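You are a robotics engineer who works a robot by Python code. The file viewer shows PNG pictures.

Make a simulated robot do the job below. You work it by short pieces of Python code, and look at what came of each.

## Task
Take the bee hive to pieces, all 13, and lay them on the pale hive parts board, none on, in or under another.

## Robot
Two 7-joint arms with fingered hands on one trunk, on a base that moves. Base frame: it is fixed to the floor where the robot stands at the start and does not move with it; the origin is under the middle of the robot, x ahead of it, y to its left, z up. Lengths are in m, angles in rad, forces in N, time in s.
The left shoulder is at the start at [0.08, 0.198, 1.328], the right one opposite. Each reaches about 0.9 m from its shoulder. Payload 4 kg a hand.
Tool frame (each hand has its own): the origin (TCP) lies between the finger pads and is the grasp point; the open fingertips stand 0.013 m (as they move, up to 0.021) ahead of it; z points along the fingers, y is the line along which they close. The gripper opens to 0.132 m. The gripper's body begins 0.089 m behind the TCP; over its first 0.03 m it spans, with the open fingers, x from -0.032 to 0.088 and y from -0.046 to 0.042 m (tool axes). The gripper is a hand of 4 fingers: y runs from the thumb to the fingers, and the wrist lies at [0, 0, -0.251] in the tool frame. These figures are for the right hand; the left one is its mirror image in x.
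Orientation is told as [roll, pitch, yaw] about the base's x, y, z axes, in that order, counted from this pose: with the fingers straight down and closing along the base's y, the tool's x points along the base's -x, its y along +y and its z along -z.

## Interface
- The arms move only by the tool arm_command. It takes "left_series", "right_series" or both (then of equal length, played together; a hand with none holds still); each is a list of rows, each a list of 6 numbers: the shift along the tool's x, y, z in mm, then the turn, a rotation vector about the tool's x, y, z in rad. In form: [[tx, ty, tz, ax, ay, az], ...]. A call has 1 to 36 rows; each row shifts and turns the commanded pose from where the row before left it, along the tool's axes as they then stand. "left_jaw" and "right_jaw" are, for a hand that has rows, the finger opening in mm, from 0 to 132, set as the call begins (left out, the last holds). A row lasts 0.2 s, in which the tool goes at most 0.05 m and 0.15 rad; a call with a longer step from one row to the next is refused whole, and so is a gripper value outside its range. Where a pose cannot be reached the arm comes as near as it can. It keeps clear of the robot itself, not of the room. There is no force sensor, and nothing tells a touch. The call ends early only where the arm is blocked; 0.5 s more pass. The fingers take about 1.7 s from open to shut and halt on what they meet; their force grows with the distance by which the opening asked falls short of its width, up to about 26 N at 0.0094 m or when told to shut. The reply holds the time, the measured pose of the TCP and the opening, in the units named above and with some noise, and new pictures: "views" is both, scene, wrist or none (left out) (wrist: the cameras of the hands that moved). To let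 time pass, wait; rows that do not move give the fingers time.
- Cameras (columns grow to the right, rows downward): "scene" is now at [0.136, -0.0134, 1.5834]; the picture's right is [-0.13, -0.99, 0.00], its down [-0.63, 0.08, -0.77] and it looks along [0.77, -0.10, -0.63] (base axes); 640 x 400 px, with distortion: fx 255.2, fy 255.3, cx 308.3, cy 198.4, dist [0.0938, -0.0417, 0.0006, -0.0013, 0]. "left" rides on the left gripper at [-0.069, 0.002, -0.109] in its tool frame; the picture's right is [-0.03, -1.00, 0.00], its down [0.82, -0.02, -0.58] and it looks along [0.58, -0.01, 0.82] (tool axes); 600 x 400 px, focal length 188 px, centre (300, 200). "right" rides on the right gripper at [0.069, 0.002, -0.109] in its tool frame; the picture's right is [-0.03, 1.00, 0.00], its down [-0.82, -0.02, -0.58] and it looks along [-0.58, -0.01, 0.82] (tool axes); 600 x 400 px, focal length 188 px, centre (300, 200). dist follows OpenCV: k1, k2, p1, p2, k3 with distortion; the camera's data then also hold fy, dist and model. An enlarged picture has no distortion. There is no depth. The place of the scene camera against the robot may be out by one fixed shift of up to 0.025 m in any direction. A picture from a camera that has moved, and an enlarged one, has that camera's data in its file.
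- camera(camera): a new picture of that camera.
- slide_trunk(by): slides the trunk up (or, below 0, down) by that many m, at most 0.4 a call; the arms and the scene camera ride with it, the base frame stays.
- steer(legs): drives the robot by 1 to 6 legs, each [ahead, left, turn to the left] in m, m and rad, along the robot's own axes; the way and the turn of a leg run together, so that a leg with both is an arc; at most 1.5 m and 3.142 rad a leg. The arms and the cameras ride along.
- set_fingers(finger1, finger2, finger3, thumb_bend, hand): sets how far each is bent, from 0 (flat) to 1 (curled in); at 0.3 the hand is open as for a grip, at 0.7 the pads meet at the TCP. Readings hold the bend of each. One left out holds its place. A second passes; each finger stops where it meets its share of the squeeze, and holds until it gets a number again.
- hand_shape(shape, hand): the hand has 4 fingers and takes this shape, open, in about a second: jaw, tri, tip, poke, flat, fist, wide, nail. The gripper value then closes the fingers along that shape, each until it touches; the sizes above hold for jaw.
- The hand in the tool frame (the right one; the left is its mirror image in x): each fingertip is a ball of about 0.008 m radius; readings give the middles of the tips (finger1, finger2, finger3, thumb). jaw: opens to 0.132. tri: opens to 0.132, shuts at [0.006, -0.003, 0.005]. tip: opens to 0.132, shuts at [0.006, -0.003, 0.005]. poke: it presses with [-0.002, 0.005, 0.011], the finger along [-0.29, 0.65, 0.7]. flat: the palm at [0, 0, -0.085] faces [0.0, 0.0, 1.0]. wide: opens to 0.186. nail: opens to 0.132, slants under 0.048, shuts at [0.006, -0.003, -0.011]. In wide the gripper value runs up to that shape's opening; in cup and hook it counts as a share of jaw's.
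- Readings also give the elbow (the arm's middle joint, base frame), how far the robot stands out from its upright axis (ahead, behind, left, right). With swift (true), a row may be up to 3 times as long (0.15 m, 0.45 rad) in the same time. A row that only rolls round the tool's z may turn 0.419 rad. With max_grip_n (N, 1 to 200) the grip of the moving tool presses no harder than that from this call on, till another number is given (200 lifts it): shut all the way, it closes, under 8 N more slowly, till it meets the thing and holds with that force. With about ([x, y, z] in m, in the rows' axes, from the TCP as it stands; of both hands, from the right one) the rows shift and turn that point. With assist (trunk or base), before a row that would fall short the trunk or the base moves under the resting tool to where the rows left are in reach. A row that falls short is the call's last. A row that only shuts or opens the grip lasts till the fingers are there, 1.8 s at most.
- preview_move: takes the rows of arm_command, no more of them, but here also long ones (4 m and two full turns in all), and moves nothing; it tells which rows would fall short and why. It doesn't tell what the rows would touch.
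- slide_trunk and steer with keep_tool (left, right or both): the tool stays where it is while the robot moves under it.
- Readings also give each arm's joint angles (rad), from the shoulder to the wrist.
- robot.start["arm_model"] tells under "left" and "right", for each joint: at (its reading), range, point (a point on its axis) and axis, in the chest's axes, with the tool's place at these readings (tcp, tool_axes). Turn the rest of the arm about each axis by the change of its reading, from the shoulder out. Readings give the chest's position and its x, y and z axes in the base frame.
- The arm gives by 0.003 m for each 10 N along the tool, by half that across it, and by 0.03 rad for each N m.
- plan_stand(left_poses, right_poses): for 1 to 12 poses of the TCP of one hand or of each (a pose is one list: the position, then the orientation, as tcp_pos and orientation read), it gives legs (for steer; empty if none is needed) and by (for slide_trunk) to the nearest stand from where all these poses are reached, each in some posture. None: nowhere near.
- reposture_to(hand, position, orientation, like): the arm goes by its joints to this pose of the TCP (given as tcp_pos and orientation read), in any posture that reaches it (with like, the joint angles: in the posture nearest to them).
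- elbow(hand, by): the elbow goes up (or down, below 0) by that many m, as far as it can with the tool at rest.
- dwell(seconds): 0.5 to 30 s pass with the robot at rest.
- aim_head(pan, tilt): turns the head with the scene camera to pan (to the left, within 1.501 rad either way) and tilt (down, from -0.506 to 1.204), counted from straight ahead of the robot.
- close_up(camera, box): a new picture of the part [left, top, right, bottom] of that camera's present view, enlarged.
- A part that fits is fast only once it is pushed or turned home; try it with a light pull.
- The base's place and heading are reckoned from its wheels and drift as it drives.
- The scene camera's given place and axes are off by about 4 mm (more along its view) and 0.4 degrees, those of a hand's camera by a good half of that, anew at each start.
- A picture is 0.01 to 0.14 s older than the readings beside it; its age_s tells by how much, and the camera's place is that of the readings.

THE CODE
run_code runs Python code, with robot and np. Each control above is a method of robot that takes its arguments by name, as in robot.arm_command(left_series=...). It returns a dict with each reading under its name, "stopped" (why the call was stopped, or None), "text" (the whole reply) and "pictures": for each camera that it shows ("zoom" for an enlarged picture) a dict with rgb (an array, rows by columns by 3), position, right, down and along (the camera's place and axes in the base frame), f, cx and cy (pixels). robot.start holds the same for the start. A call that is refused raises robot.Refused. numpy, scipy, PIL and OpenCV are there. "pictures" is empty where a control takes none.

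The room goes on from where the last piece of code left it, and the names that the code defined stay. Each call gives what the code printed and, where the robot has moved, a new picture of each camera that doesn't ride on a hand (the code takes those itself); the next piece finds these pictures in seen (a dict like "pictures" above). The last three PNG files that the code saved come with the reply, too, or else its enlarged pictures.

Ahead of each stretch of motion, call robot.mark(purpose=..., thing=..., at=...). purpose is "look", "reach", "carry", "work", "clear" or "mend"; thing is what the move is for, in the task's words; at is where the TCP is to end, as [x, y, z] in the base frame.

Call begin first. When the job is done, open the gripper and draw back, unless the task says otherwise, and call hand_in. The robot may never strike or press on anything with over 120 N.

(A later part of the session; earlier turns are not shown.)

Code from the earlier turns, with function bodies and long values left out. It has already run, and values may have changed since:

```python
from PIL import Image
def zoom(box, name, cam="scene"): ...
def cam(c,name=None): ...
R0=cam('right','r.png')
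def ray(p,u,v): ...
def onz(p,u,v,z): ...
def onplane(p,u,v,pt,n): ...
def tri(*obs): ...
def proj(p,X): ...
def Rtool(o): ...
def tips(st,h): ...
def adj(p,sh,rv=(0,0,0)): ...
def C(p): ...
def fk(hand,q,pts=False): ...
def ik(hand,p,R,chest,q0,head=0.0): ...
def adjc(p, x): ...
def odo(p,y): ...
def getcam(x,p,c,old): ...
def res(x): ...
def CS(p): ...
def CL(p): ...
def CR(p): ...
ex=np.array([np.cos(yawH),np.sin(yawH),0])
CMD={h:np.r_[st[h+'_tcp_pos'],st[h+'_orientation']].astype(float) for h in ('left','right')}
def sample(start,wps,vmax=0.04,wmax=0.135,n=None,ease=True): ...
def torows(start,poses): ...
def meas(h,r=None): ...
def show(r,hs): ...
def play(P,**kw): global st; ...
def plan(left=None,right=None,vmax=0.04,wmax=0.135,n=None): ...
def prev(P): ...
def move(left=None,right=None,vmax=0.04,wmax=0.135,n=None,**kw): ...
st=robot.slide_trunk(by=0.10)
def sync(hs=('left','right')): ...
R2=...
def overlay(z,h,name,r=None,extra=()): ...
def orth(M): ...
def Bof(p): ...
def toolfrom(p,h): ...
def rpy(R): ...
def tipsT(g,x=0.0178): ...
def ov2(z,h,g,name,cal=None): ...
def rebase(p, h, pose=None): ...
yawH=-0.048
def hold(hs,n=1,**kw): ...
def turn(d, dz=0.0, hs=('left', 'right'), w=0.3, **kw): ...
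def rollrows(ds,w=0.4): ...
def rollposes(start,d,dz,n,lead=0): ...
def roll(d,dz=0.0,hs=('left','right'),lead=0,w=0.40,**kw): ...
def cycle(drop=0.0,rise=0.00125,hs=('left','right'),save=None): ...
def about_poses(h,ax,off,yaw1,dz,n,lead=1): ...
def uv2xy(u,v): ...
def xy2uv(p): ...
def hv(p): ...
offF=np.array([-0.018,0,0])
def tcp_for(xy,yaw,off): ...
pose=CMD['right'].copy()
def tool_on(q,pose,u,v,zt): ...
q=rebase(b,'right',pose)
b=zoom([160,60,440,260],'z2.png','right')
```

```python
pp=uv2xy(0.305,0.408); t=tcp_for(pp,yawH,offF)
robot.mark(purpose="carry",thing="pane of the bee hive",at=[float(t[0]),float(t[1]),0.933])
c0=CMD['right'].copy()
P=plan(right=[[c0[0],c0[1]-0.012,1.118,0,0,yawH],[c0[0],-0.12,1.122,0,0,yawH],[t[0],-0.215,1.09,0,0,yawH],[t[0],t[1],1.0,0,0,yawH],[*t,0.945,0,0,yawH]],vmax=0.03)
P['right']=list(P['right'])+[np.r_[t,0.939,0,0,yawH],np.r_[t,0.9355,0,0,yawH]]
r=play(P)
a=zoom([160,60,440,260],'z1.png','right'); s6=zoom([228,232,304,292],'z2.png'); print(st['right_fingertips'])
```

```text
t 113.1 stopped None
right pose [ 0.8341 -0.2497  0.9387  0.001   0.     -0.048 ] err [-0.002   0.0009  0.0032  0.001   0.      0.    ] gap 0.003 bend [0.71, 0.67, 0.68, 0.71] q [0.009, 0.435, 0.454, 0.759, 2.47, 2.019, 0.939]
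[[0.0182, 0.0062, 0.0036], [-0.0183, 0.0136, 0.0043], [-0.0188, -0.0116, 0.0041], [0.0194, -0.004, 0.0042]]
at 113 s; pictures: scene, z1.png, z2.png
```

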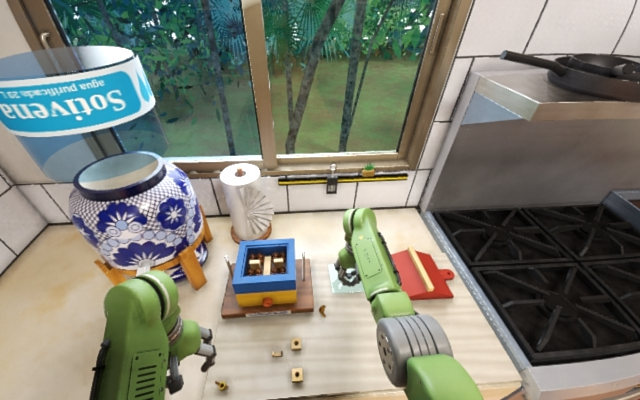

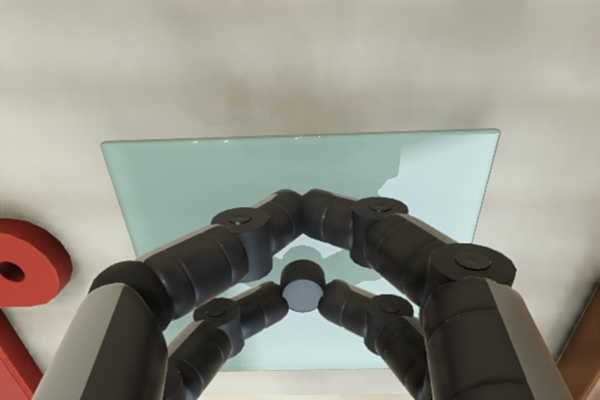

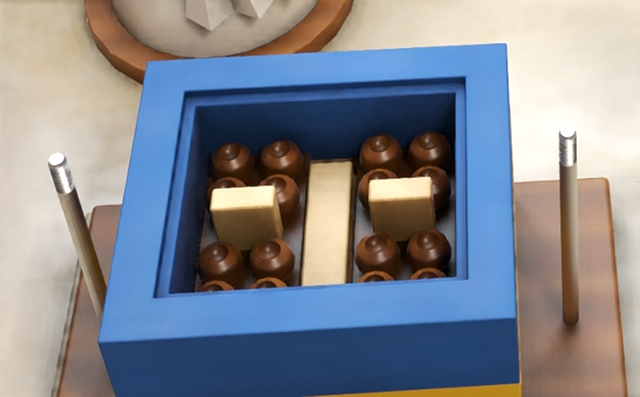

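```python
r=play({'right':[CMD['right']+np.array([0,0,dz,0,0,0]) for dz in (-0.004,-0.006)]})
s6=zoom([241,244,289,278],'z2.png'); a=zoom([160,60,440,260],'z1.png','right');  L6=cam('left'); l6=zoom([0,255,210,400],'z3.png','left')
print({k:v for k,v in s6.items() if k!='rgb'})
```

```text
t 113.9 stopped None
right pose [ 0.8352 -0.2489  0.9313  0.001   0.     -0.048 ] err [-0.0009  0.0017  0.0018  0.001   0.      0.    ] gap 0.003 bend [0.71, 0.67, 0.68, 0.71] q [0.007, 0.443, 0.435, 0.752, 2.482, 1.995, 0.955]
{'position': array([ 0.3599, -0.0618,  1.6883]), 'right': array([-0.1251, -0.9921,  0.0002]), 'down': array([-0.6303,  0.0793, -0.7723]), 'along': array([ 0.7662, -0.0968, -0.6353]), 'f': 3007.1, 'cx': 825.0, 'cy': -531.5, 'age_s': 0.02}
at 114 s; pictures: scene, z2.png, z1.png, z3.png
```

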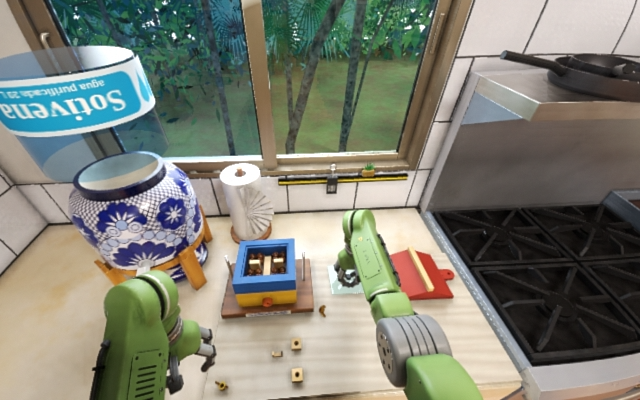

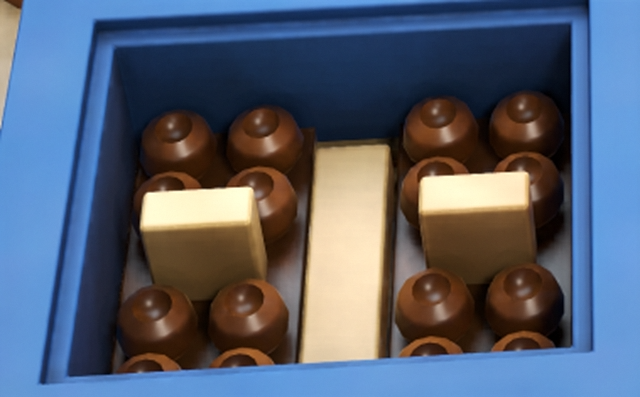

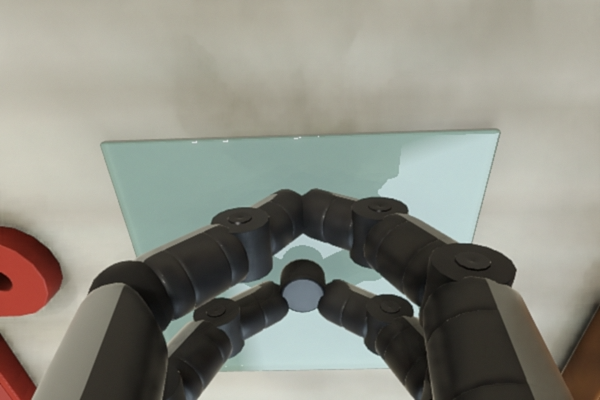

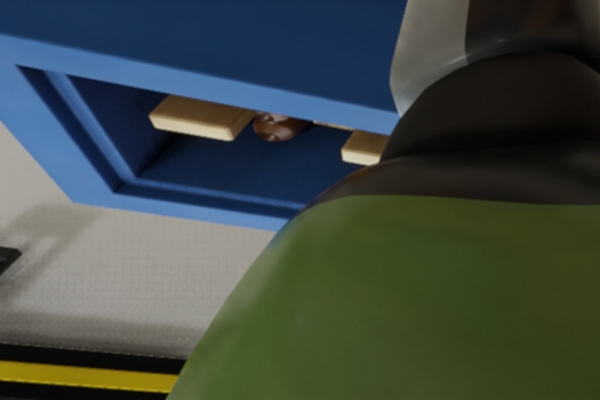

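```python
q=CS(s6); ql=CL(l6)
def hv3(p): return np.r_[hv(p),p[2]]
for n,a_,b_ in (('RtabNR',(530,204),(150,116)),('RtabNL',(418,208),(231,130)),('LtabNR',(252,217),(342,148)),('recFR',(589,5),(115,192)),('recNR',(593,350),(17,65)),('innerFR',(571,23),(135,179))):
    X_,e=tri((q,*a_),(ql,*b_)); print(n,hv3(X_),e)
for zz in (1.040,1.043):
    print(zz,[(n,hv(onz(q,*uv,zz))) for n,uv in dict(R_NL=(418,208),R_NR=(530,204),R_FR=(528,172),R_FL=(420,177),L_NL=(140,224),L_NR=(252,217),L_FR=(254,187),L_FL=(143,193)).items()])
tb=onz(q,530,204,1.042)
print('tab foot',onplane(q,535,268,tb,ex), onplane(q,200,299,tb,ex))
for zz in (1.012,1.015,1.02):
    print(zz,'bar far',hv(onz(q,315,146,zz)),hv(onz(q,389,142,zz)),'pots',[hv(onz(q,*uv,zz+0.012)) for uv in ((433,288),(522,283),(435,113),(525,107))])
```

```text
RtabNR [-0.003  -0.0491  1.0446] [0.0004, 0.0004]
RtabNL [-0.0023 -0.021   1.0443] [0.0007, 0.0007]
LtabNR [-0.0017  0.0207  1.0436] [0.001, 0.001]
recFR [ 0.0528 -0.0649  1.0552] [0.0, 0.0]
recNR [-0.0549 -0.0651  1.0556] [0.0005, 0.0005]
innerFR [ 0.05   -0.0604  1.0508] [0.0008, 0.0008]
1.04 [('R_NL', array([ 0.0016, -0.02  ])), ('R_NR', array([ 0.0008, -0.0485])), ('R_FR', array([ 0.0109, -0.048 ])), ('R_FL', array([ 0.0113, -0.0201])), ('L_NL', array([0.0016, 0.0505])), ('L_NR', array([0.0018, 0.0222])), ('L_FR', array([0.0111, 0.0224])), ('L_FL', array([0.0113, 0.0507]))]
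1.043 [('R_NL', array([-0.0007, -0.0203])), ('R_NR', array([-0.0015, -0.0487])), ('R_FR', array([ 0.0086, -0.0482])), ('R_FL', array([ 0.009 , -0.0205])), ('L_NL', array([-0.0007,  0.0498])), ('L_NR', array([-0.0005,  0.0217])), ('L_FR', array([0.0088, 0.0219])), ('L_FL', array([0.0089, 0.0501]))]
tab foot [ 0.849  -0.0354  1.0149] [0.8535 0.0519 1.0096]
1.012 bar far [0.0453 0.0119] [ 0.0452 -0.0082] pots [array([-0.0115, -0.0228]), array([-0.0116, -0.0456]), array([ 0.0446, -0.0217]), array([ 0.0449, -0.0459])]
1.015 bar far [0.0429 0.0114] [ 0.0428 -0.0086] pots [array([-0.0137, -0.0232]), array([-0.0138, -0.0458]), array([ 0.0422, -0.022 ]), array([ 0.0425, -0.0462])]
1.02 bar far [0.039  0.0106] [ 0.0389 -0.0092] pots [array([-0.0173, -0.0237]), array([-0.0174, -0.0461]), array([ 0.0382, -0.0225]), array([ 0.0385, -0.0465])]
at 114 s; pictures: none, as the robot has not moved
```

```python
offFL=np.array([0.018,0,0])  # left hand: the pair far from its camera
yl=1.5*np.pi+yawH; yr=-0.5*np.pi+yawH
tabL=np.array([0.8585,0.047]); t=tcp_for(tabL,yl,offFL)
robot.mark(purpose="reach",thing="left honey tray of the bee hive",at=[float(t[0]),float(t[1]),1.09])
c0=CMD['right'].copy()
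PL=list(sample(CMD['left'],[[0.72,0.10,1.095,0,0,4.0],[0.80,0.05,1.11,0,0,4.45],[*t,1.088,0,0,yl]],n=13))
PR=[c0+[0,0,0.001,0,0,0],c0+[0,0,0.003,0,0,0]]+list(sample(c0+[0,0,0.003,0,0,0],[c0+[0,0,0.05,0,0,-0.1],[0.83,-0.235,1.09,0,0,-1.3]],n=11))
P={'left':PL,'right':PR}; r=prev(P)
if 'fall short' not in r['text']:
    r=play(P,left_jaw=28,right_jaw=30)
    l7=zoom([215,95,385,235],'z1.png','left'); L7=cam('left','l.png'); c=zoom([310,245,400,305],'z3.png')
```

```text
every row is in reach
left fingertips at the last pose, as now bent (base frame): [[0.883, 0.01, 1.086], [0.884, 0.046, 1.086], [0.832, 0.049, 1.086], [0.83, 0.013, 1.086]]
right fingertips at the last pose, as now bent (base frame): [[0.83, -0.215, 1.088], [0.846, -0.248, 1.088], [0.822, -0.254, 1.087], [0.82, -0.217, 1.088]]
t 117.8 stopped None
left pose [ 0.8581  0.0294  1.0901 -0.005   0.001   4.6622] err [ 0.0005  0.0004  0.0021 -0.005   0.001  -0.0022] gap 0.0284 bend [0.62, 0.62, 0.62, 0.62] q [-0.213, 0.592, 0.691, 0.611, 2.208, 2.429, 2.372]
right pose [ 0.8301 -0.2342  1.0929  0.      0.004  -1.301 ] err [ 0.0001  0.0008  0.0029  0.      0.004  -0.001 ] gap 0.029 bend [0.61, 0.61, 0.61, 0.62] q [-0.023, 0.379, 0.824, 0.799, 2.023, 2.667, 1.775]
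at 118 s; pictures: scene, z1.png, l.png, z3.png
```

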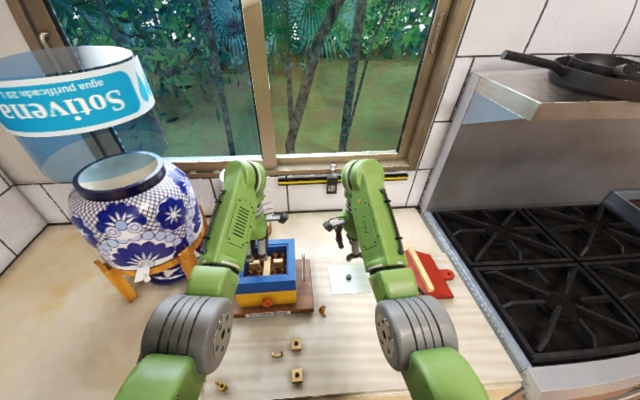

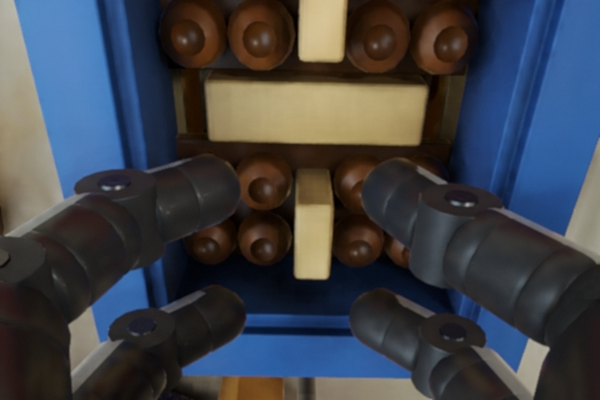

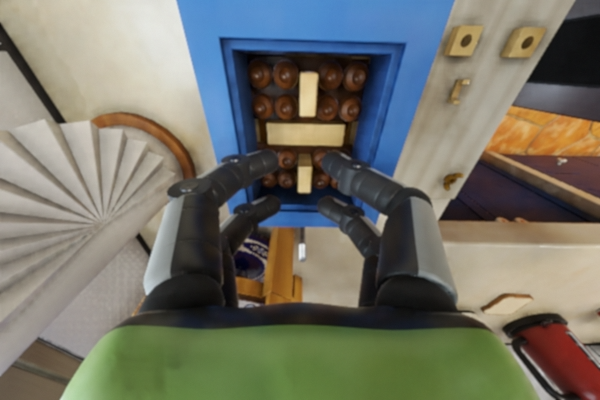

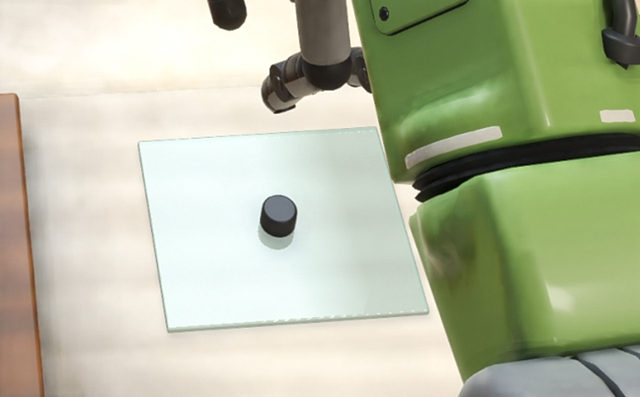

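```python
q=rebase(l7,'left'); q7=rebase(L7,'left')
for zz in (1.040,1.042,1.044):
    c=np.array([onz(q,*uv,zz) for uv in ((296,205),(333,205),(294,279),(330,279))]); print(zz,c.mean(0),np.linalg.norm(c[0]-c[1]),np.linalg.norm(c[0]-c[2]))
for zz in (1.051,1.053,1.055):
    print('recess',zz,np.linalg.norm(onz(q7,219,38,zz)-onz(q7,406,42,zz)),(onz(q7,219,38,zz)+onz(q7,406,42,zz))/2)
print('tabs tri',tri((CL(l7),312,279),(CS(s6),141,208)),tri((CL(l7),314,205),(CS(s6),253,202)))
print('bar',tri((CL(l7),208,143),(CS(s6),315,146)),tri((CL(l7),205,82),(CS(s6),389,143)))
```

```text
1.04 [0.8535 0.0485 1.04  ] 0.011952869661876095 0.028490068385973066
1.042 [0.8535 0.0474 1.042 ] 0.0118029035772059 0.028132619160080793
1.044 [0.8536 0.0462 1.044 ] 0.011652937492535815 0.02777516993418854
recess 1.051 0.11299815024677162 [ 0.8479 -0.0541  1.051 ]
recess 1.053 0.1114753425013114 [ 0.848 -0.054  1.053]
recess 1.055 0.10995253475585105 [ 0.8481 -0.0538  1.055 ]
tabs tri (array([0.854 , 0.061 , 1.0482]), [0.0008, 0.0008]) (array([0.8529, 0.0331, 1.0481]), [0.0006, 0.0006])
bar (array([0.8878, 0.0206, 1.0242]), [0.0005, 0.0005]) (array([0.8862, 0.0009, 1.0247]), [0.0004, 0.0004])
at 118 s; pictures: none, as the robot has not moved
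```

```python
print('pot',tri((CL(l7),357,252),(CS(s6),152,303)),tri((CL(l7),260,38),(CS(s6),438,176)))
tabL=np.array([0.854,0.047]); t=tcp_for(tabL,yl,offFL)
robot.mark(purpose="reach",thing="left honey tray of the bee hive",at=[float(t[0]),float(t[1]),1.044])
r=move(left=[[*t,1.07,0,0,yl],[*t,1.0435,0,0,yl]],vmax=0.015,left_jaw=23)
a=zoom([235,130,365,240],'z2.png','left')
if abs(meas('left')[2]-CMD['left'][2]-0.002)<0.003:
    r=hold(['left'],3,left_jaw=0,max_grip_n=20)
    a=zoom([235,130,365,240],'z1.png','left'); print(st['left_fingertips'])
```

```text
pot (array([0.837 , 0.0598, 1.0322]), [0.0005, 0.0005]) (array([ 0.8674, -0.0125,  1.033 ]), [0.0005, 0.0005])
t 119.3 stopped None
left pose [ 0.8518  0.0292  1.0456 -0.005   0.001   4.6622] err [-0.0013  0.0002  0.0021 -0.005   0.001  -0.0022] gap 0.0224 bend [0.63, 0.63, 0.63, 0.63] q [-0.215, 0.555, 0.595, 0.684, 2.286, 2.318, 2.452]
t 120.8 stopped None
left pose [ 0.8524  0.0296  1.0463 -0.005   0.001   4.6622] err [-0.0007  0.0006  0.0028 -0.005   0.001  -0.0022] gap 0.002 bend [0.72, 0.69, 0.68, 0.71] q [-0.216, 0.553, 0.599, 0.684, 2.283, 2.323, 2.449]
[[-0.0185, 0.0042, 0.0043], [0.0181, 0.0105, 0.0052], [0.0183, -0.0121, 0.005], [-0.0184, -0.0047, 0.0043]]
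at 121 s; pictures: scene, z2.png, z1.png
```

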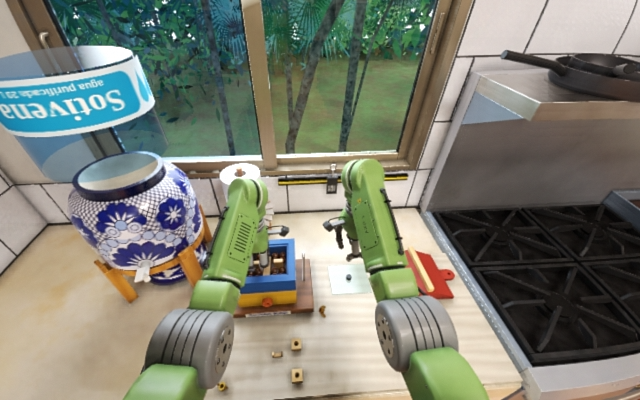

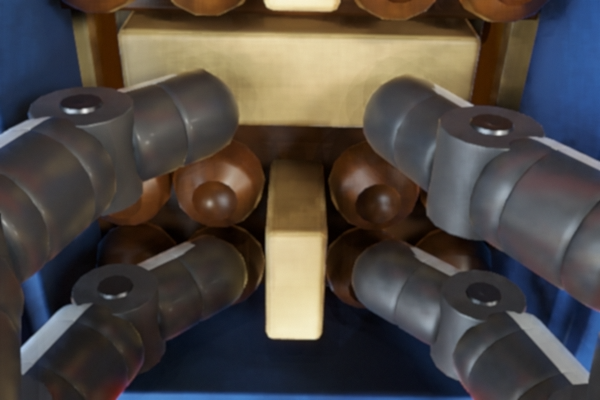

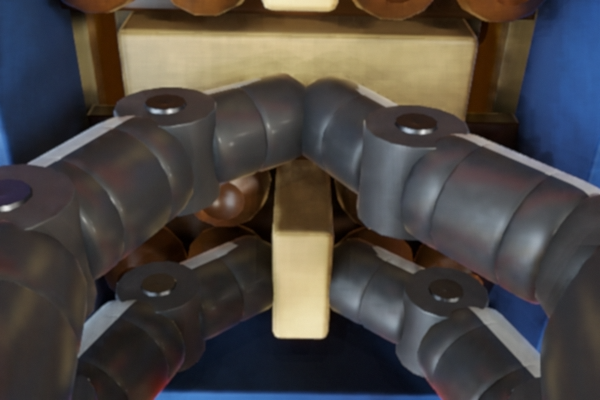

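```python
robot.mark(purpose="carry",thing="left honey tray of the bee hive",at=[0.70,0.10,0.945])
r=play({'left':[CMD['left']+np.array([0,0,dz,0,0,0]) for dz in (0.003,0.009,0.018,0.03,0.043,0.055,0.063)]})
a=zoom([200,90,400,240],'z1.png','left'); b=zoom([228,232,304,292],'z2.png'); print(st['left_fingertips'])
```

```text
t 122.9 stopped None
left pose [ 0.8539  0.0289  1.1076 -0.005   0.001   4.6622] err [ 0.0008 -0.0001  0.0011 -0.005   0.001  -0.0022] gap 0.002 bend [0.72, 0.69, 0.68, 0.71] q [-0.215, 0.571, 0.777, 0.579, 2.159, 2.496, 2.323]
[[-0.0185, 0.0042, 0.0043], [0.0181, 0.0105, 0.0052], [0.0183, -0.0121, 0.005], [-0.0184, -0.0047, 0.0043]]
at 123 s; pictures: scene, z1.png, z2.png
```

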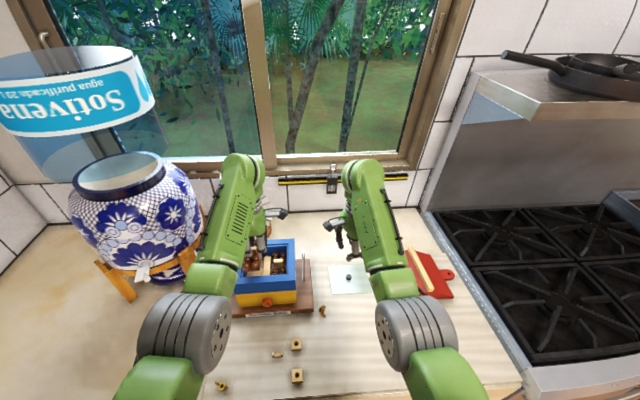

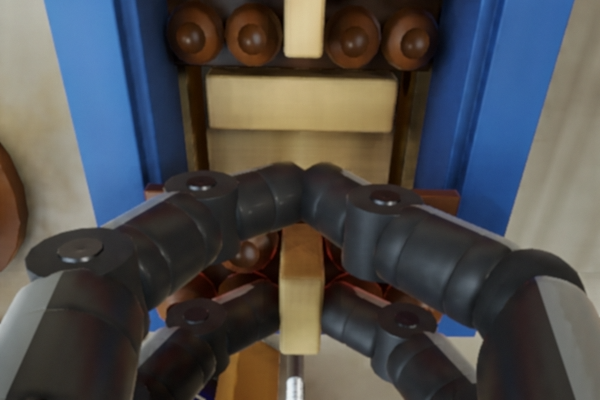

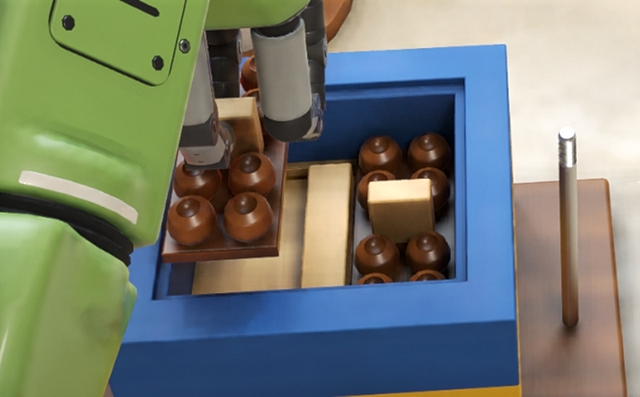

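```python
qb=CS(b); print('tray bottom',[onplane(qb,220,259,[0.853-hx,0.047,0],ex) for hx in (0.047,0.049)], meas('left'))
tl=tcp_for(uv2xy(0.125,0.047),yl,offFL)
tabR=np.array([0.852,-0.0255]); t=tcp_for(tabR,yr,offF)
robot.mark(purpose="carry",thing="left honey tray of the bee hive",at=[float(tl[0]),float(tl[1]),0.946])
c0=CMD['left'].copy()
PL=list(sample(c0,[[0.78,0.045,1.108,0,0,yl],[0.715,0.08,1.07,0,0,yl],[tl[0]+0.001,tl[1]-0.002,1.0,0,0,yl],[*tl,0.958,0,0,yl]],n=12))+[np.r_[tl,0.951,0,0,yl]]
c1=CMD['right'].copy()
PR=[c1]*2+list(sample(c1,[[0.84,-0.12,1.118,0,0,-1.5],[t[0],-0.04,1.112,0,0,yr],[*t,1.085,0,0,yr]],n=11))
P={'left':PL,'right':PR}; r=prev(P)
if 'fall short' not in r['text']:
    r=play(P)
    r8=zoom([215,95,385,235],'z1.png','right'); a=zoom([200,90,400,240],'z2.png','left'); c=zoom([190,300,290,400],'z3.png')
```

```text
tray bottom [array([0.8062, 0.0515, 1.0711]), array([0.8042, 0.051 , 1.0739])] [ 0.8539  0.0289  1.1076 -0.005   0.001   4.6622]
every row is in reach
left fingertips at the last pose, as now bent (base frame): [[0.693, 0.082, 0.95], [0.701, 0.118, 0.949], [0.679, 0.119, 0.949], [0.684, 0.083, 0.95]]
right fingertips at the last pose, as now bent (base frame): [[0.876, 0.011, 1.082], [0.874, -0.025, 1.082], [0.828, -0.023, 1.082], [0.83, 0.014, 1.081]]
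t 126.7 stopped None
left pose [ 0.6887  0.102   0.953  -0.005   0.001   4.6622] err [-0.002   0.0022  0.002  -0.005   0.001  -0.0022] gap 0.0023 bend [0.72, 0.7, 0.68, 0.71] q [-0.127, -0.356, 1.112, 1.025, 2.344, 2.231, 2.421]
right pose [ 0.8524 -0.0049  1.089   0.     -0.002  -1.618 ] err [-0.0005  0.0026  0.004   0.     -0.002   0.0008] gap 0.029 bend [0.61, 0.61, 0.61, 0.62] q [-0.412, 0.853, 0.298, 0.71, 2.253, 2.367, 2.714]
at 127 s; pictures: scene, z1.png, z2.png, z3.png
```

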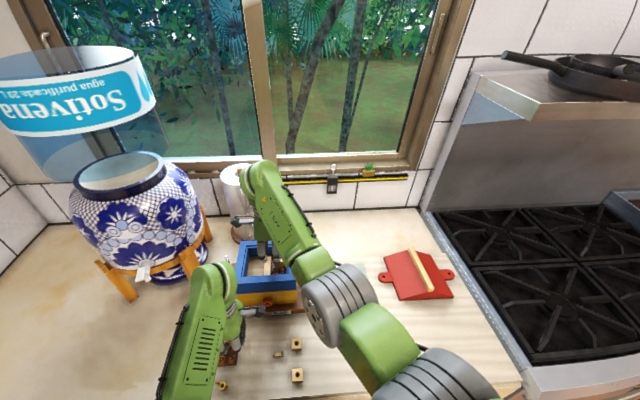

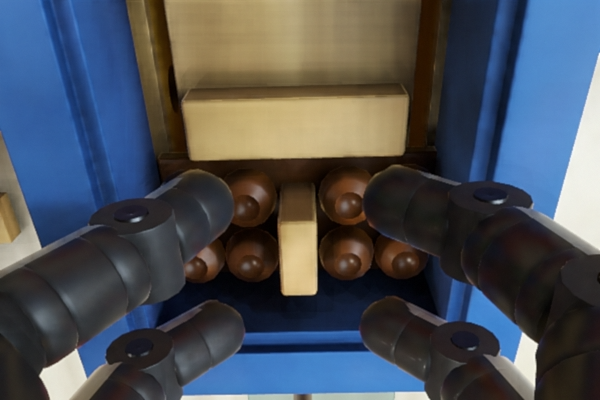

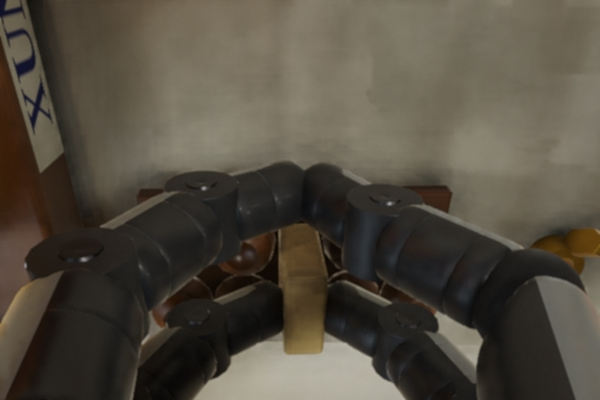

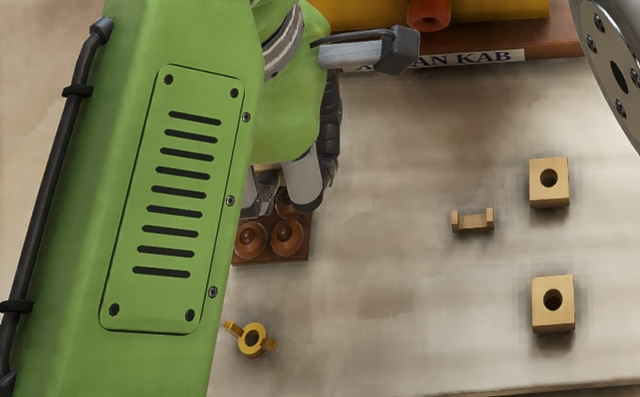

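```python
q=rebase(r8,'right')
for zz in (1.038,1.040,1.042):
    c=np.array([onz(q,*uv,zz) for uv in ((279,221),(317,221),(281,296),(318,296))]); print(zz,c.mean(0),np.linalg.norm(c[0]-c[1]),np.linalg.norm(c[0]-c[2]))
c=np.array([onz(q,*uv,1.0415) for uv in ((279,221),(317,221),(281,296),(318,296))]).mean(0)
tabR=c[:2]; t=tcp_for(tabR,yr,offF)
robot.mark(purpose="reach",thing="right honey tray of the bee hive",at=[float(t[0]),float(t[1]),1.044])
r=move(left=[CMD['left']+[0,0,-0.005,0,0,0]],right=[[*t,1.068,0,0,yr],[*t,1.0425,0,0,yr]],vmax=0.015,right_jaw=23)
a=zoom([235,130,365,240],'z1.png','right'); b=zoom([200,90,400,240],'z2.png','left')
```

```text
1.038 [ 0.8508 -0.0295  1.038 ] 0.01210389664569414 0.029056940722235084
1.04 [ 0.8509 -0.0283  1.04  ] 0.01194713396648554 0.028680612006735023
1.042 [ 0.851  -0.0271  1.042 ] 0.011790371287277161 0.028304283291234963
t 128.5 stopped None
left pose [ 0.6897  0.1006  0.9496 -0.005   0.003   4.6622] err [-0.001   0.0008  0.0036 -0.005   0.003  -0.0022] gap 0.0023 bend [0.72, 0.69, 0.68, 0.71] q [-0.129, -0.344, 1.096, 1.021, 2.351, 2.218, 2.431]
right pose [ 0.8505 -0.0082  1.045   0.     -0.002  -1.618 ] err [-0.0014  0.0013  0.0025  0.     -0.002   0.0008] gap 0.0221 bend [0.63, 0.63, 0.63, 0.63] q [-0.408, 0.852, 0.199, 0.728, 2.351, 2.22, 2.808]
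at 129 s; pictures: scene, z1.png, z2.png
```

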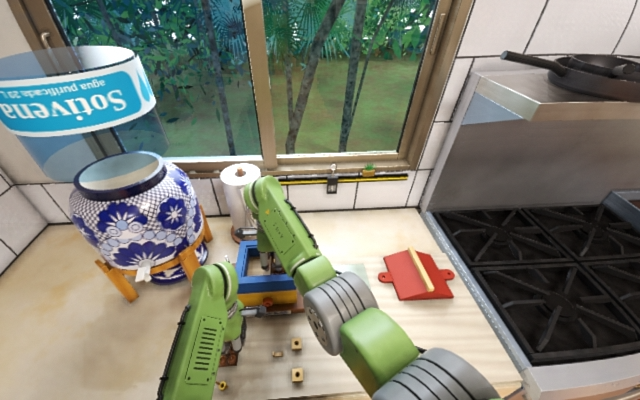

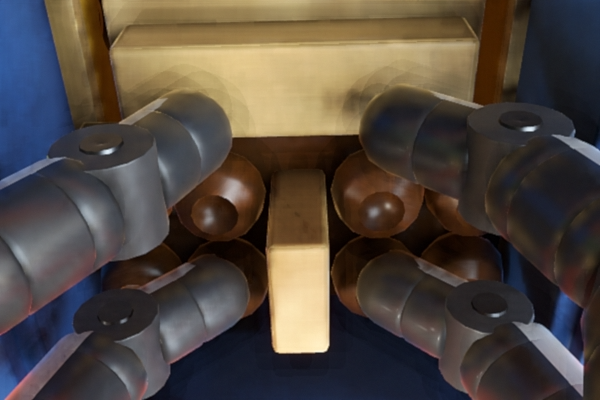

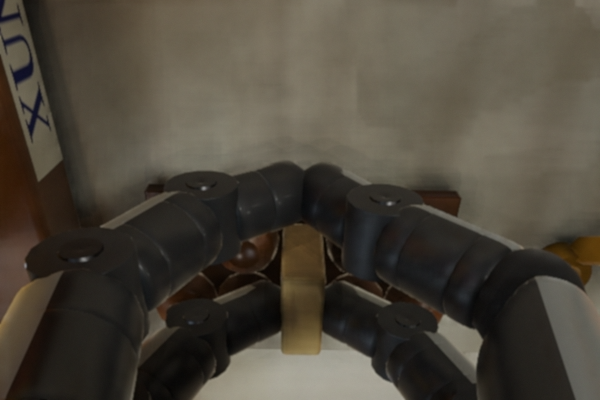

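```python
tr_=tcp_for(uv2xy(0.06,0.338),yr,offF)
robot.mark(purpose="carry",thing="right honey tray of the bee hive",at=[float(tr_[0]),float(tr_[1]),0.947])
c0=CMD['left'].copy(); c1=CMD['right'].copy()
PL=[c0]*2+list(sample(c0,[c0+[0,0,0.04,0,0,0],[0.64,0.15,1.04,0,0,4.2]],n=8))
PR=[c1]*3+[c1+np.array([0,0,dz,0,0,0]) for dz in (0.003,0.009,0.018,0.03,0.043,0.056,0.066)]
r=play({'left':PL,'right':PR},left_jaw=25,right_jaw=0,max_grip_n=20)
a=zoom([200,90,400,240],'z1.png','right'); c=zoom([190,300,290,400],'z2.png'); print(st['right_fingertips'])
```

```text
t 131.6 stopped None
left pose [0.6398 0.1508 1.0428 0.     0.002  4.1992] err [-0.0002  0.0008  0.0028  0.      0.002  -0.0008] gap 0.0243 bend [0.63, 0.62, 0.62, 0.63] q [0.0, -0.721, 1.55, 1.114, 2.136, 2.524, 1.625]
right pose [ 0.8512 -0.0074  1.1104  0.      0.     -1.618 ] err [-0.0007  0.0021  0.0019  0.      0.      0.0008] gap 0.0001 bend [0.71, 0.69, 0.68, 0.7] q [-0.408, 0.85, 0.36, 0.705, 2.182, 2.466, 2.639]
[[0.0183, 0.0061, 0.004], [-0.0183, 0.0104, 0.0053], [-0.017, -0.0112, 0.0047], [0.019, -0.0034, 0.0045]]
at 132 s; pictures: scene, z1.png, z2.png
```

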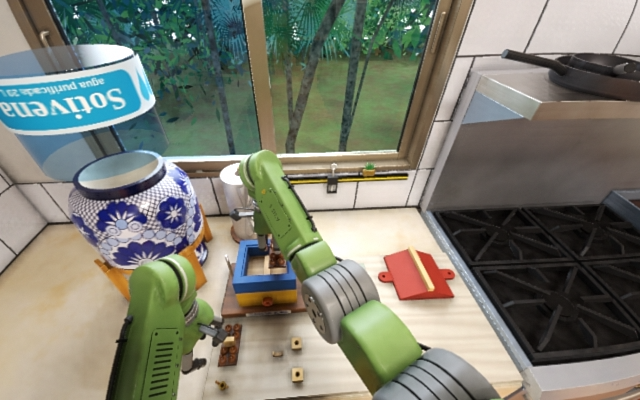

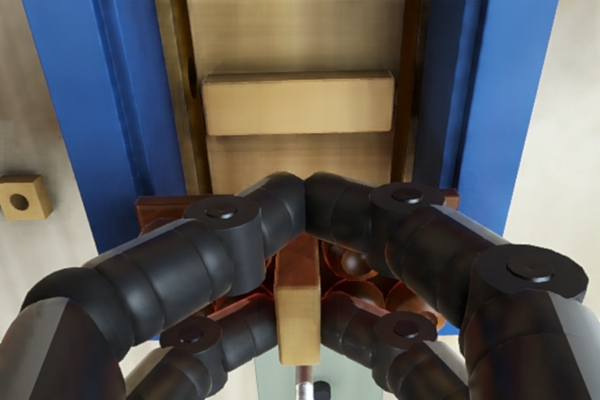

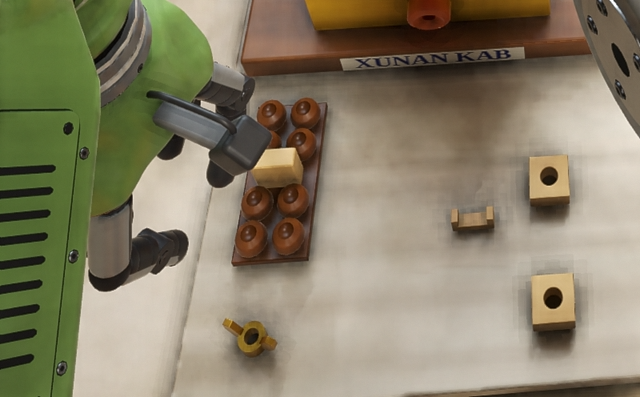

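```python
c1=CMD['right'].copy()
PR=list(sample(c1,[[0.77,-0.03,1.108,0,0,yr],[0.69,-0.095,1.07,0,0,yr],[tr_[0]+0.006,tr_[1]+0.004,0.995,0,0,yr],[*tr_,0.958,0,0,yr]],vmax=0.034))+[np.r_[tr_,z,0,0,yr] for z in (0.950,0.9455)]
P={'right':PR}; r=prev(P)
if 'fall short' not in r['text']:
    r=play(P)
    a=zoom([200,90,400,240],'z1.png','right'); s9=zoom([228,232,304,292],'z2.png')
```

```text
every row is in reach
right fingertips at the last pose, as now bent (base frame): [[0.619, -0.133, 0.944], [0.622, -0.169, 0.943], [0.6, -0.168, 0.943], [0.61, -0.132, 0.944]]
t 134.7 stopped None
right pose [ 0.6123 -0.1508  0.9495  0.002  -0.002  -1.62  ] err [-0.0013  0.001   0.004   0.002  -0.002  -0.0012] gap 0.0001 bend [0.71, 0.69, 0.68, 0.7] q [-0.298, -0.559, 1.031, 1.356, 2.293, 2.309, 2.642]
at 135 s; pictures: scene, z1.png, z2.png
```

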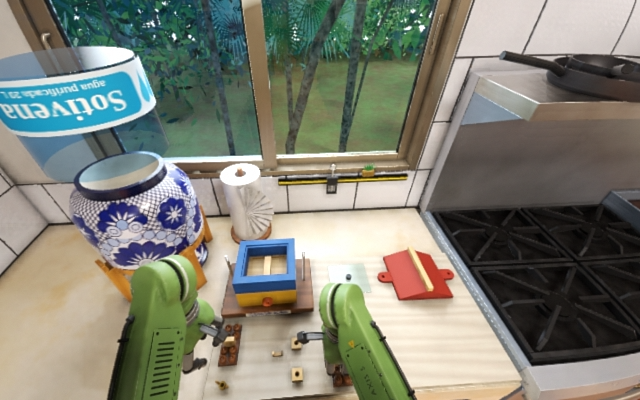

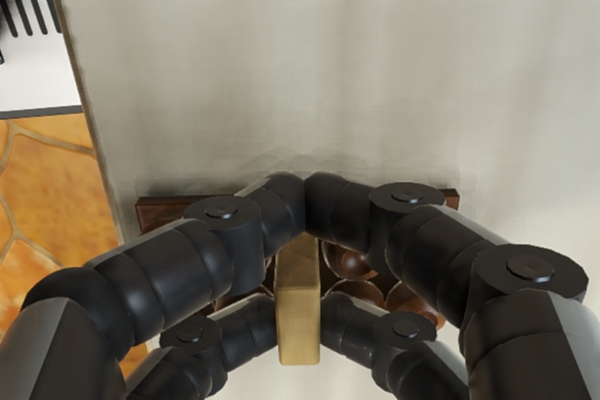

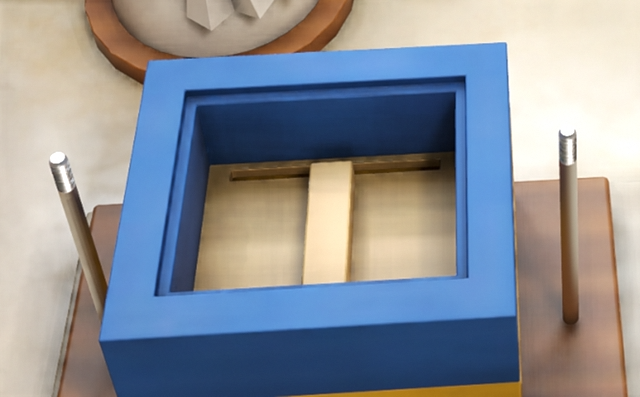

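```python
robot.mark(purpose="clear",thing="right honey tray of the bee hive",at=[0.62,-0.15,0.99])
c1=CMD['right'].copy()
r=play({'right':[c1,c1,c1+[0,0,0.012,0,0,0],c1+[0.004,0,0.04,0,0,0]]},right_jaw=25)
HCr=np.array([0.8535,0.0085])
robot.mark(purpose="reach",thing="blue box of the bee hive",at=[0.8535,0.0085,1.095])
P=plan(right=[[0.68,-0.11,1.07,0,0,yr],[0.78,-0.02,1.112,0,0,yr],[*HCr,1.10,0,0,yr]]); r=prev(P)
if 'fall short' not in r['text']:
    r=play(P,right_jaw=132)
    st=robot.hand_shape(shape='wide',hand='right'); show(st,['right']); print(st['right_fingertips'])
    R9=cam('right','r.png')
```

```text
t 137.2 stopped None
right pose [ 0.6162 -0.1502  0.9885  0.      0.     -1.618 ] err [-0.0014  0.0016  0.003   0.      0.      0.0008] gap 0.0241 bend [0.63, 0.62, 0.62, 0.62] q [-0.295, -0.588, 1.162, 1.337, 2.187, 2.459, 2.529]
every row is in reach
right fingertips at the last pose, as now bent (base frame): [[0.873, 0.027, 1.097], [0.872, -0.009, 1.096], [0.832, -0.007, 1.096], [0.833, 0.029, 1.097]]
t 139.7 stopped None
right pose [ 0.8514  0.0106  1.1037 -0.006  -0.004  -1.618 ] err [-0.0021  0.0021  0.0037 -0.006  -0.004   0.0008] gap 0.1315 bend [0.3, 0.3, 0.3, 0.3] q [-0.438, 0.874, 0.438, 0.504, 2.302, 2.295, 2.789]
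t 140.6 stopped None
right pose [ 0.8516  0.0092  1.1028 -0.001  -0.003  -1.618 ] err [-0.0019  0.0007  0.0028 -0.001  -0.003   0.0008] gap 0.1838 bend [0.03, 0.03, 0.04, 0.0] q [-0.436, 0.867, 0.436, 0.513, 2.307, 2.288, 2.791]
[[0.0182, 0.1007, -0.0114], [-0.0183, 0.1016, -0.0124], [-0.0182, -0.1011, -0.0113], [0.0189, -0.0997, -0.0144]]
at 141 s; pictures: scene, r.png
```

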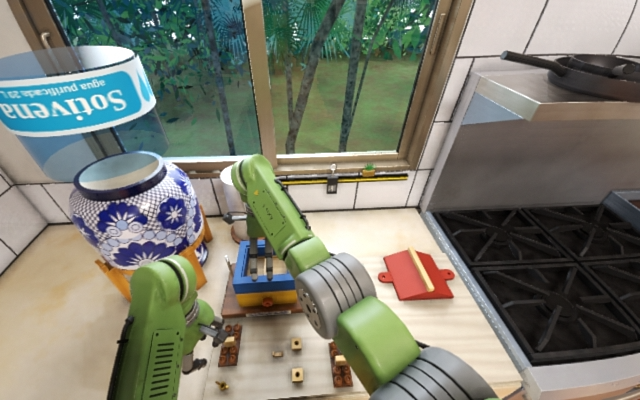

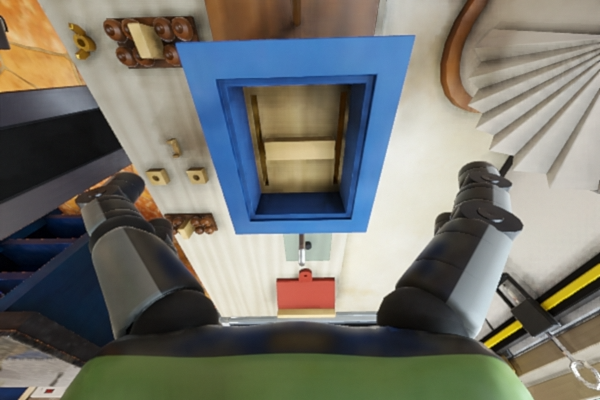

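```python
q=rebase(R9,'right'); pose=CMD['right'].copy()
for zz in (1.050,1.052,1.054):
    c=np.array([onz(q,*uv,zz) for uv in ((175.5,42),(415.5,35),(366,232),(235.5,234))]); print(zz,c.mean(0),np.linalg.norm(c[0]-c[1]),np.linalg.norm(c[1]-c[2]),np.arctan2(*(c[1]-c[0])[1::-1]))
def tool_x(p,u,v,xx,h='right'):
    pose=np.zeros(6); q=rebase(p,h,pose); R_=Rtool([0,0,0]); return R_.T@onplane(q,u,v,R_@[xx,0,0],R_[:,0])
a=zoom([380,140,560,340],'z1.png','right')
Image.fromarray((255*(R0['rgb'][140:340,370:500]/255.)**0.6).astype('uint8')).resize((390,600),Image.LANCZOS).save('z2.png')
Image.fromarray((255*(R9['rgb'][140:340,400:530]/255.)**0.6).astype('uint8')).resize((390,600),Image.LANCZOS).save('z3.png')
```

```text
1.05 [0.852  0.0076 1.05  ] 0.1532446739386972 0.17332522224085678 -0.05245193609838575
1.052 [0.8521 0.0085 1.052 ] 0.15129776037270484 0.1711231931729862 -0.05245193609838566
1.054 [0.8522 0.0094 1.054 ] 0.1493508468067124 0.16892116410511557 -0.0524519360983858
at 141 s; pictures: z1.png, z2.png, z3.png
```

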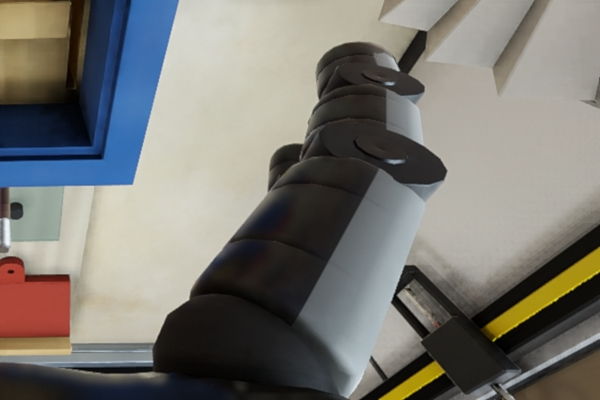

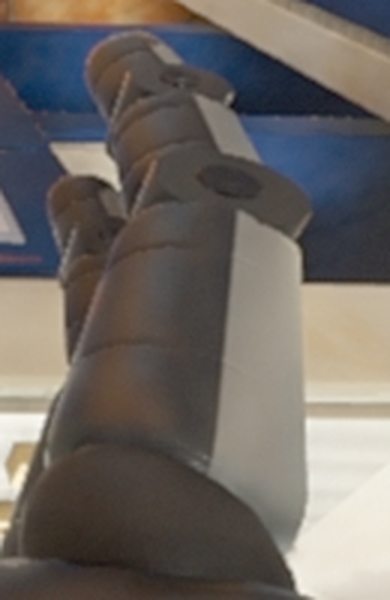

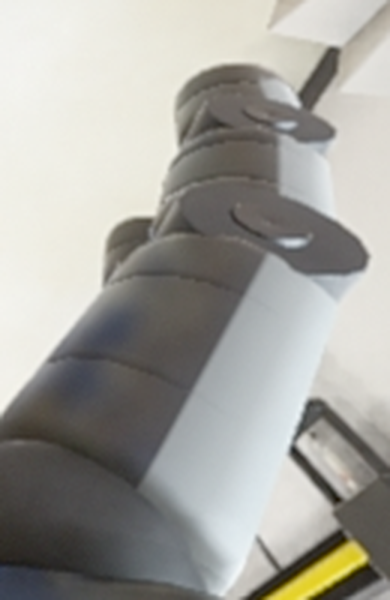

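```python
for xx in (0.027,0.029):
    print('wide',tool_x(R9,400+272/3,140+116/3,xx),tool_x(R9,400+272/3,140+226/3,xx+0.001))
    print('jaw132',tool_x(R0,370+177/3,140+80/3,xx),tool_x(R0,370+227/3,140+182/3,xx+0.001))
    print('jaw36',tool_x(b if False else R2,371,163,xx),tool_x(R2,420,194,xx+0.001))
```

```text
wide [ 0.027   0.0869 -0.0325] [ 0.028   0.0648 -0.0587]
jaw132 [ 0.027   0.0669 -0.0187] [ 0.028   0.0554 -0.0498]
jaw36 [ 0.027   0.0392 -0.0125] [ 0.028   0.0484 -0.045 ]
wide [ 0.029   0.0829 -0.0359] [ 0.03    0.0618 -0.061 ]
jaw132 [ 0.029   0.0639 -0.0228] [ 0.03    0.0529 -0.0526]
jaw36 [ 0.029   0.0375 -0.0169] [ 0.03    0.0462 -0.0479]
at 141 s; pictures: none, as the robot has not moved
```

```python
HCr=np.array([0.8522,0.009]); yr=-np.pi/2-0.05
robot.mark(purpose="reach",thing="blue box of the bee hive",at=[0.8522,0.009,1.035])
r=move(right=[[*HCr,1.034,0,0,yr]],vmax=0.025)
r=hold(['right'],4,right_jaw=120,max_grip_n=200); print(st['right_fingertips'])
R10=cam('right','r.png'); b=zoom([215,225,325,320],'z2.png')
```

```text
t 142.3 stopped None
right pose [ 0.851   0.0095  1.036  -0.001  -0.003  -1.618 ] err [-0.0012  0.0005  0.002  -0.001  -0.003   0.0028] gap 0.1837 bend [0.03, 0.03, 0.04, 0.0] q [-0.436, 0.864, 0.272, 0.562, 2.426, 2.093, 2.911]
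t 143.9 stopped None
right pose [ 0.8505  0.0096  1.0386  0.001  -0.003  -1.62  ] err [-0.0017  0.0006  0.0046  0.001  -0.003   0.0008] gap 0.1584 bend [0.21, 0.21, 0.19, 0.14] q [-0.436, 0.874, 0.267, 0.557, 2.428, 2.093, 2.913]
[[0.0179, 0.0839, -0.0022], [-0.0181, 0.0841, -0.002], [-0.0184, -0.0857, -0.002], [0.019, -0.0838, -0.0018]]
at 144 s; pictures: scene, r.png, z2.png
```

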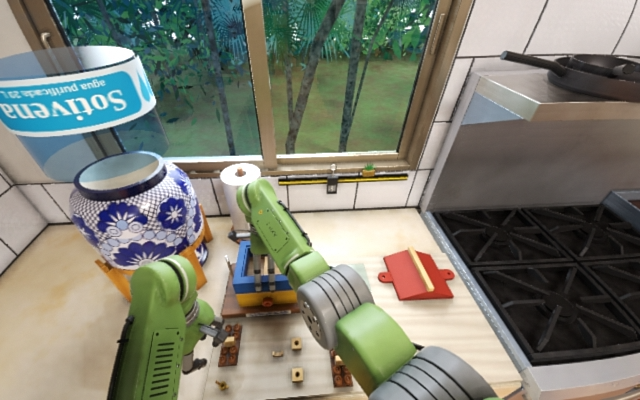

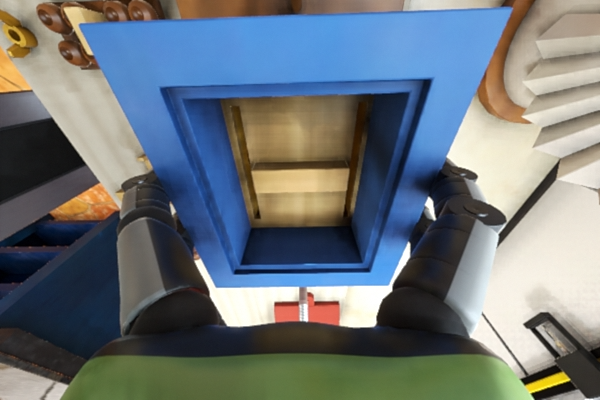

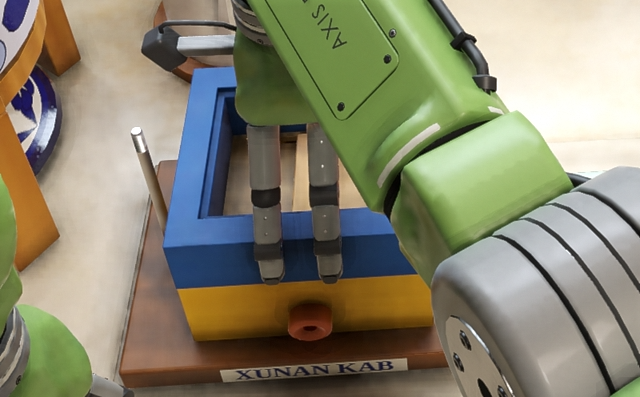

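```python
robot.mark(purpose="carry",thing="blue box of the bee hive",at=[0.64,-0.51,0.945])
r=play({'right':[CMD['right']+np.array([0,0,dz,0,0,0]) for dz in (0.003,0.008,0.015,0.023,0.03)]}); print(st['right_fingertips'])
R11=cam('right','r.png'); b=zoom([215,225,325,320],'z2.png')
```

```text
t 145.4 stopped None
right pose [ 0.8511  0.0098  1.0669 -0.001  -0.003  -1.618 ] err [-0.0011  0.0008  0.0029 -0.001  -0.003   0.0028] gap 0.1567 bend [0.23, 0.23, 0.22, 0.14] q [-0.436, 0.855, 0.347, 0.564, 2.363, 2.199, 2.848]
[[0.018, 0.0816, -0.0007], [-0.0178, 0.0825, -0.0012], [-0.0189, -0.0836, -0.0012], [0.0186, -0.0819, -0.0012]]
at 145 s; pictures: scene, r.png, z2.png
```

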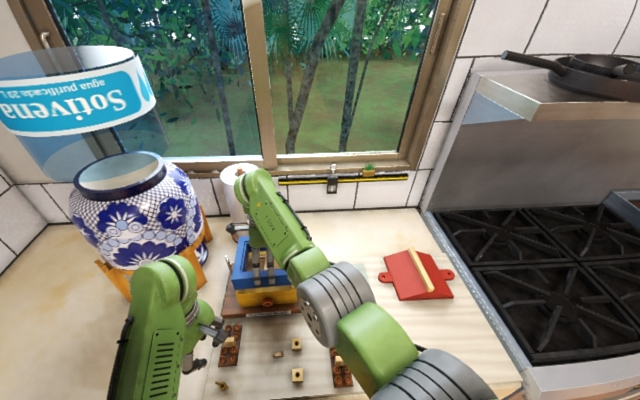

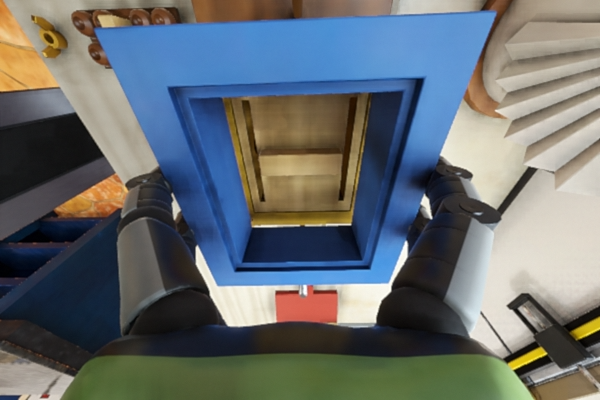

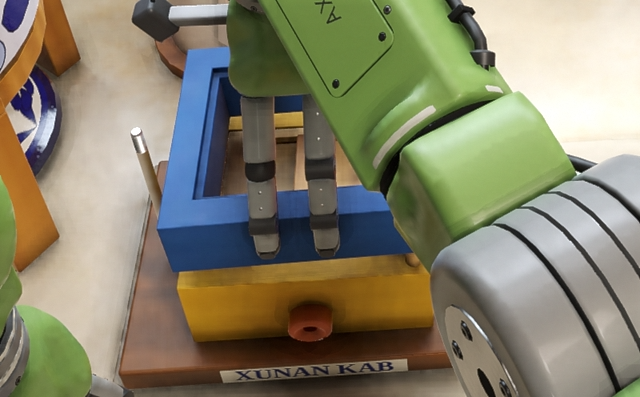

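```python
import time
def toolz_w(p,a_,b_,w,h='right'):
    pose=np.zeros(6); q=rebase(p,h,pose)
    f=lambda zt: np.linalg.norm(tool_on(q,pose,*a_,zt)-tool_on(q,pose,*b_,zt))-w
    from scipy.optimize import brentq
    zt=brentq(f,-0.06,0.3); return zt,(tool_on(q,pose,*a_,zt)+tool_on(q,pose,*b_,zt))/2
print(toolz_w(R10,(80,24),(512,7),0.150),toolz_w(R10,(216,287),(389,285),0.150))
print(toolz_w(R11,(94,28),(496,11),0.150),toolz_w(R11,(217,286),(388,284),0.150))
time.sleep(1.5)
R12=cam('right','r.png')
d=np.abs(R12['rgb'].astype(int)-R11['rgb'].astype(int)).sum(2); Image.fromarray(np.clip(d*2,0,255).astype('uint8')).save('z1.png')
```

```text
(-0.017267619678829497, array([ 0.0851, -0.0005, -0.0173])) (-0.01702641459790674, array([-0.0845, -0.0005, -0.017 ]))
(-0.011416316221587952, array([ 0.085 , -0.001 , -0.0114])) (-0.015464547922180265, array([-0.0856, -0.0005, -0.0155]))
at 145 s; pictures: r.png, z1.png
```

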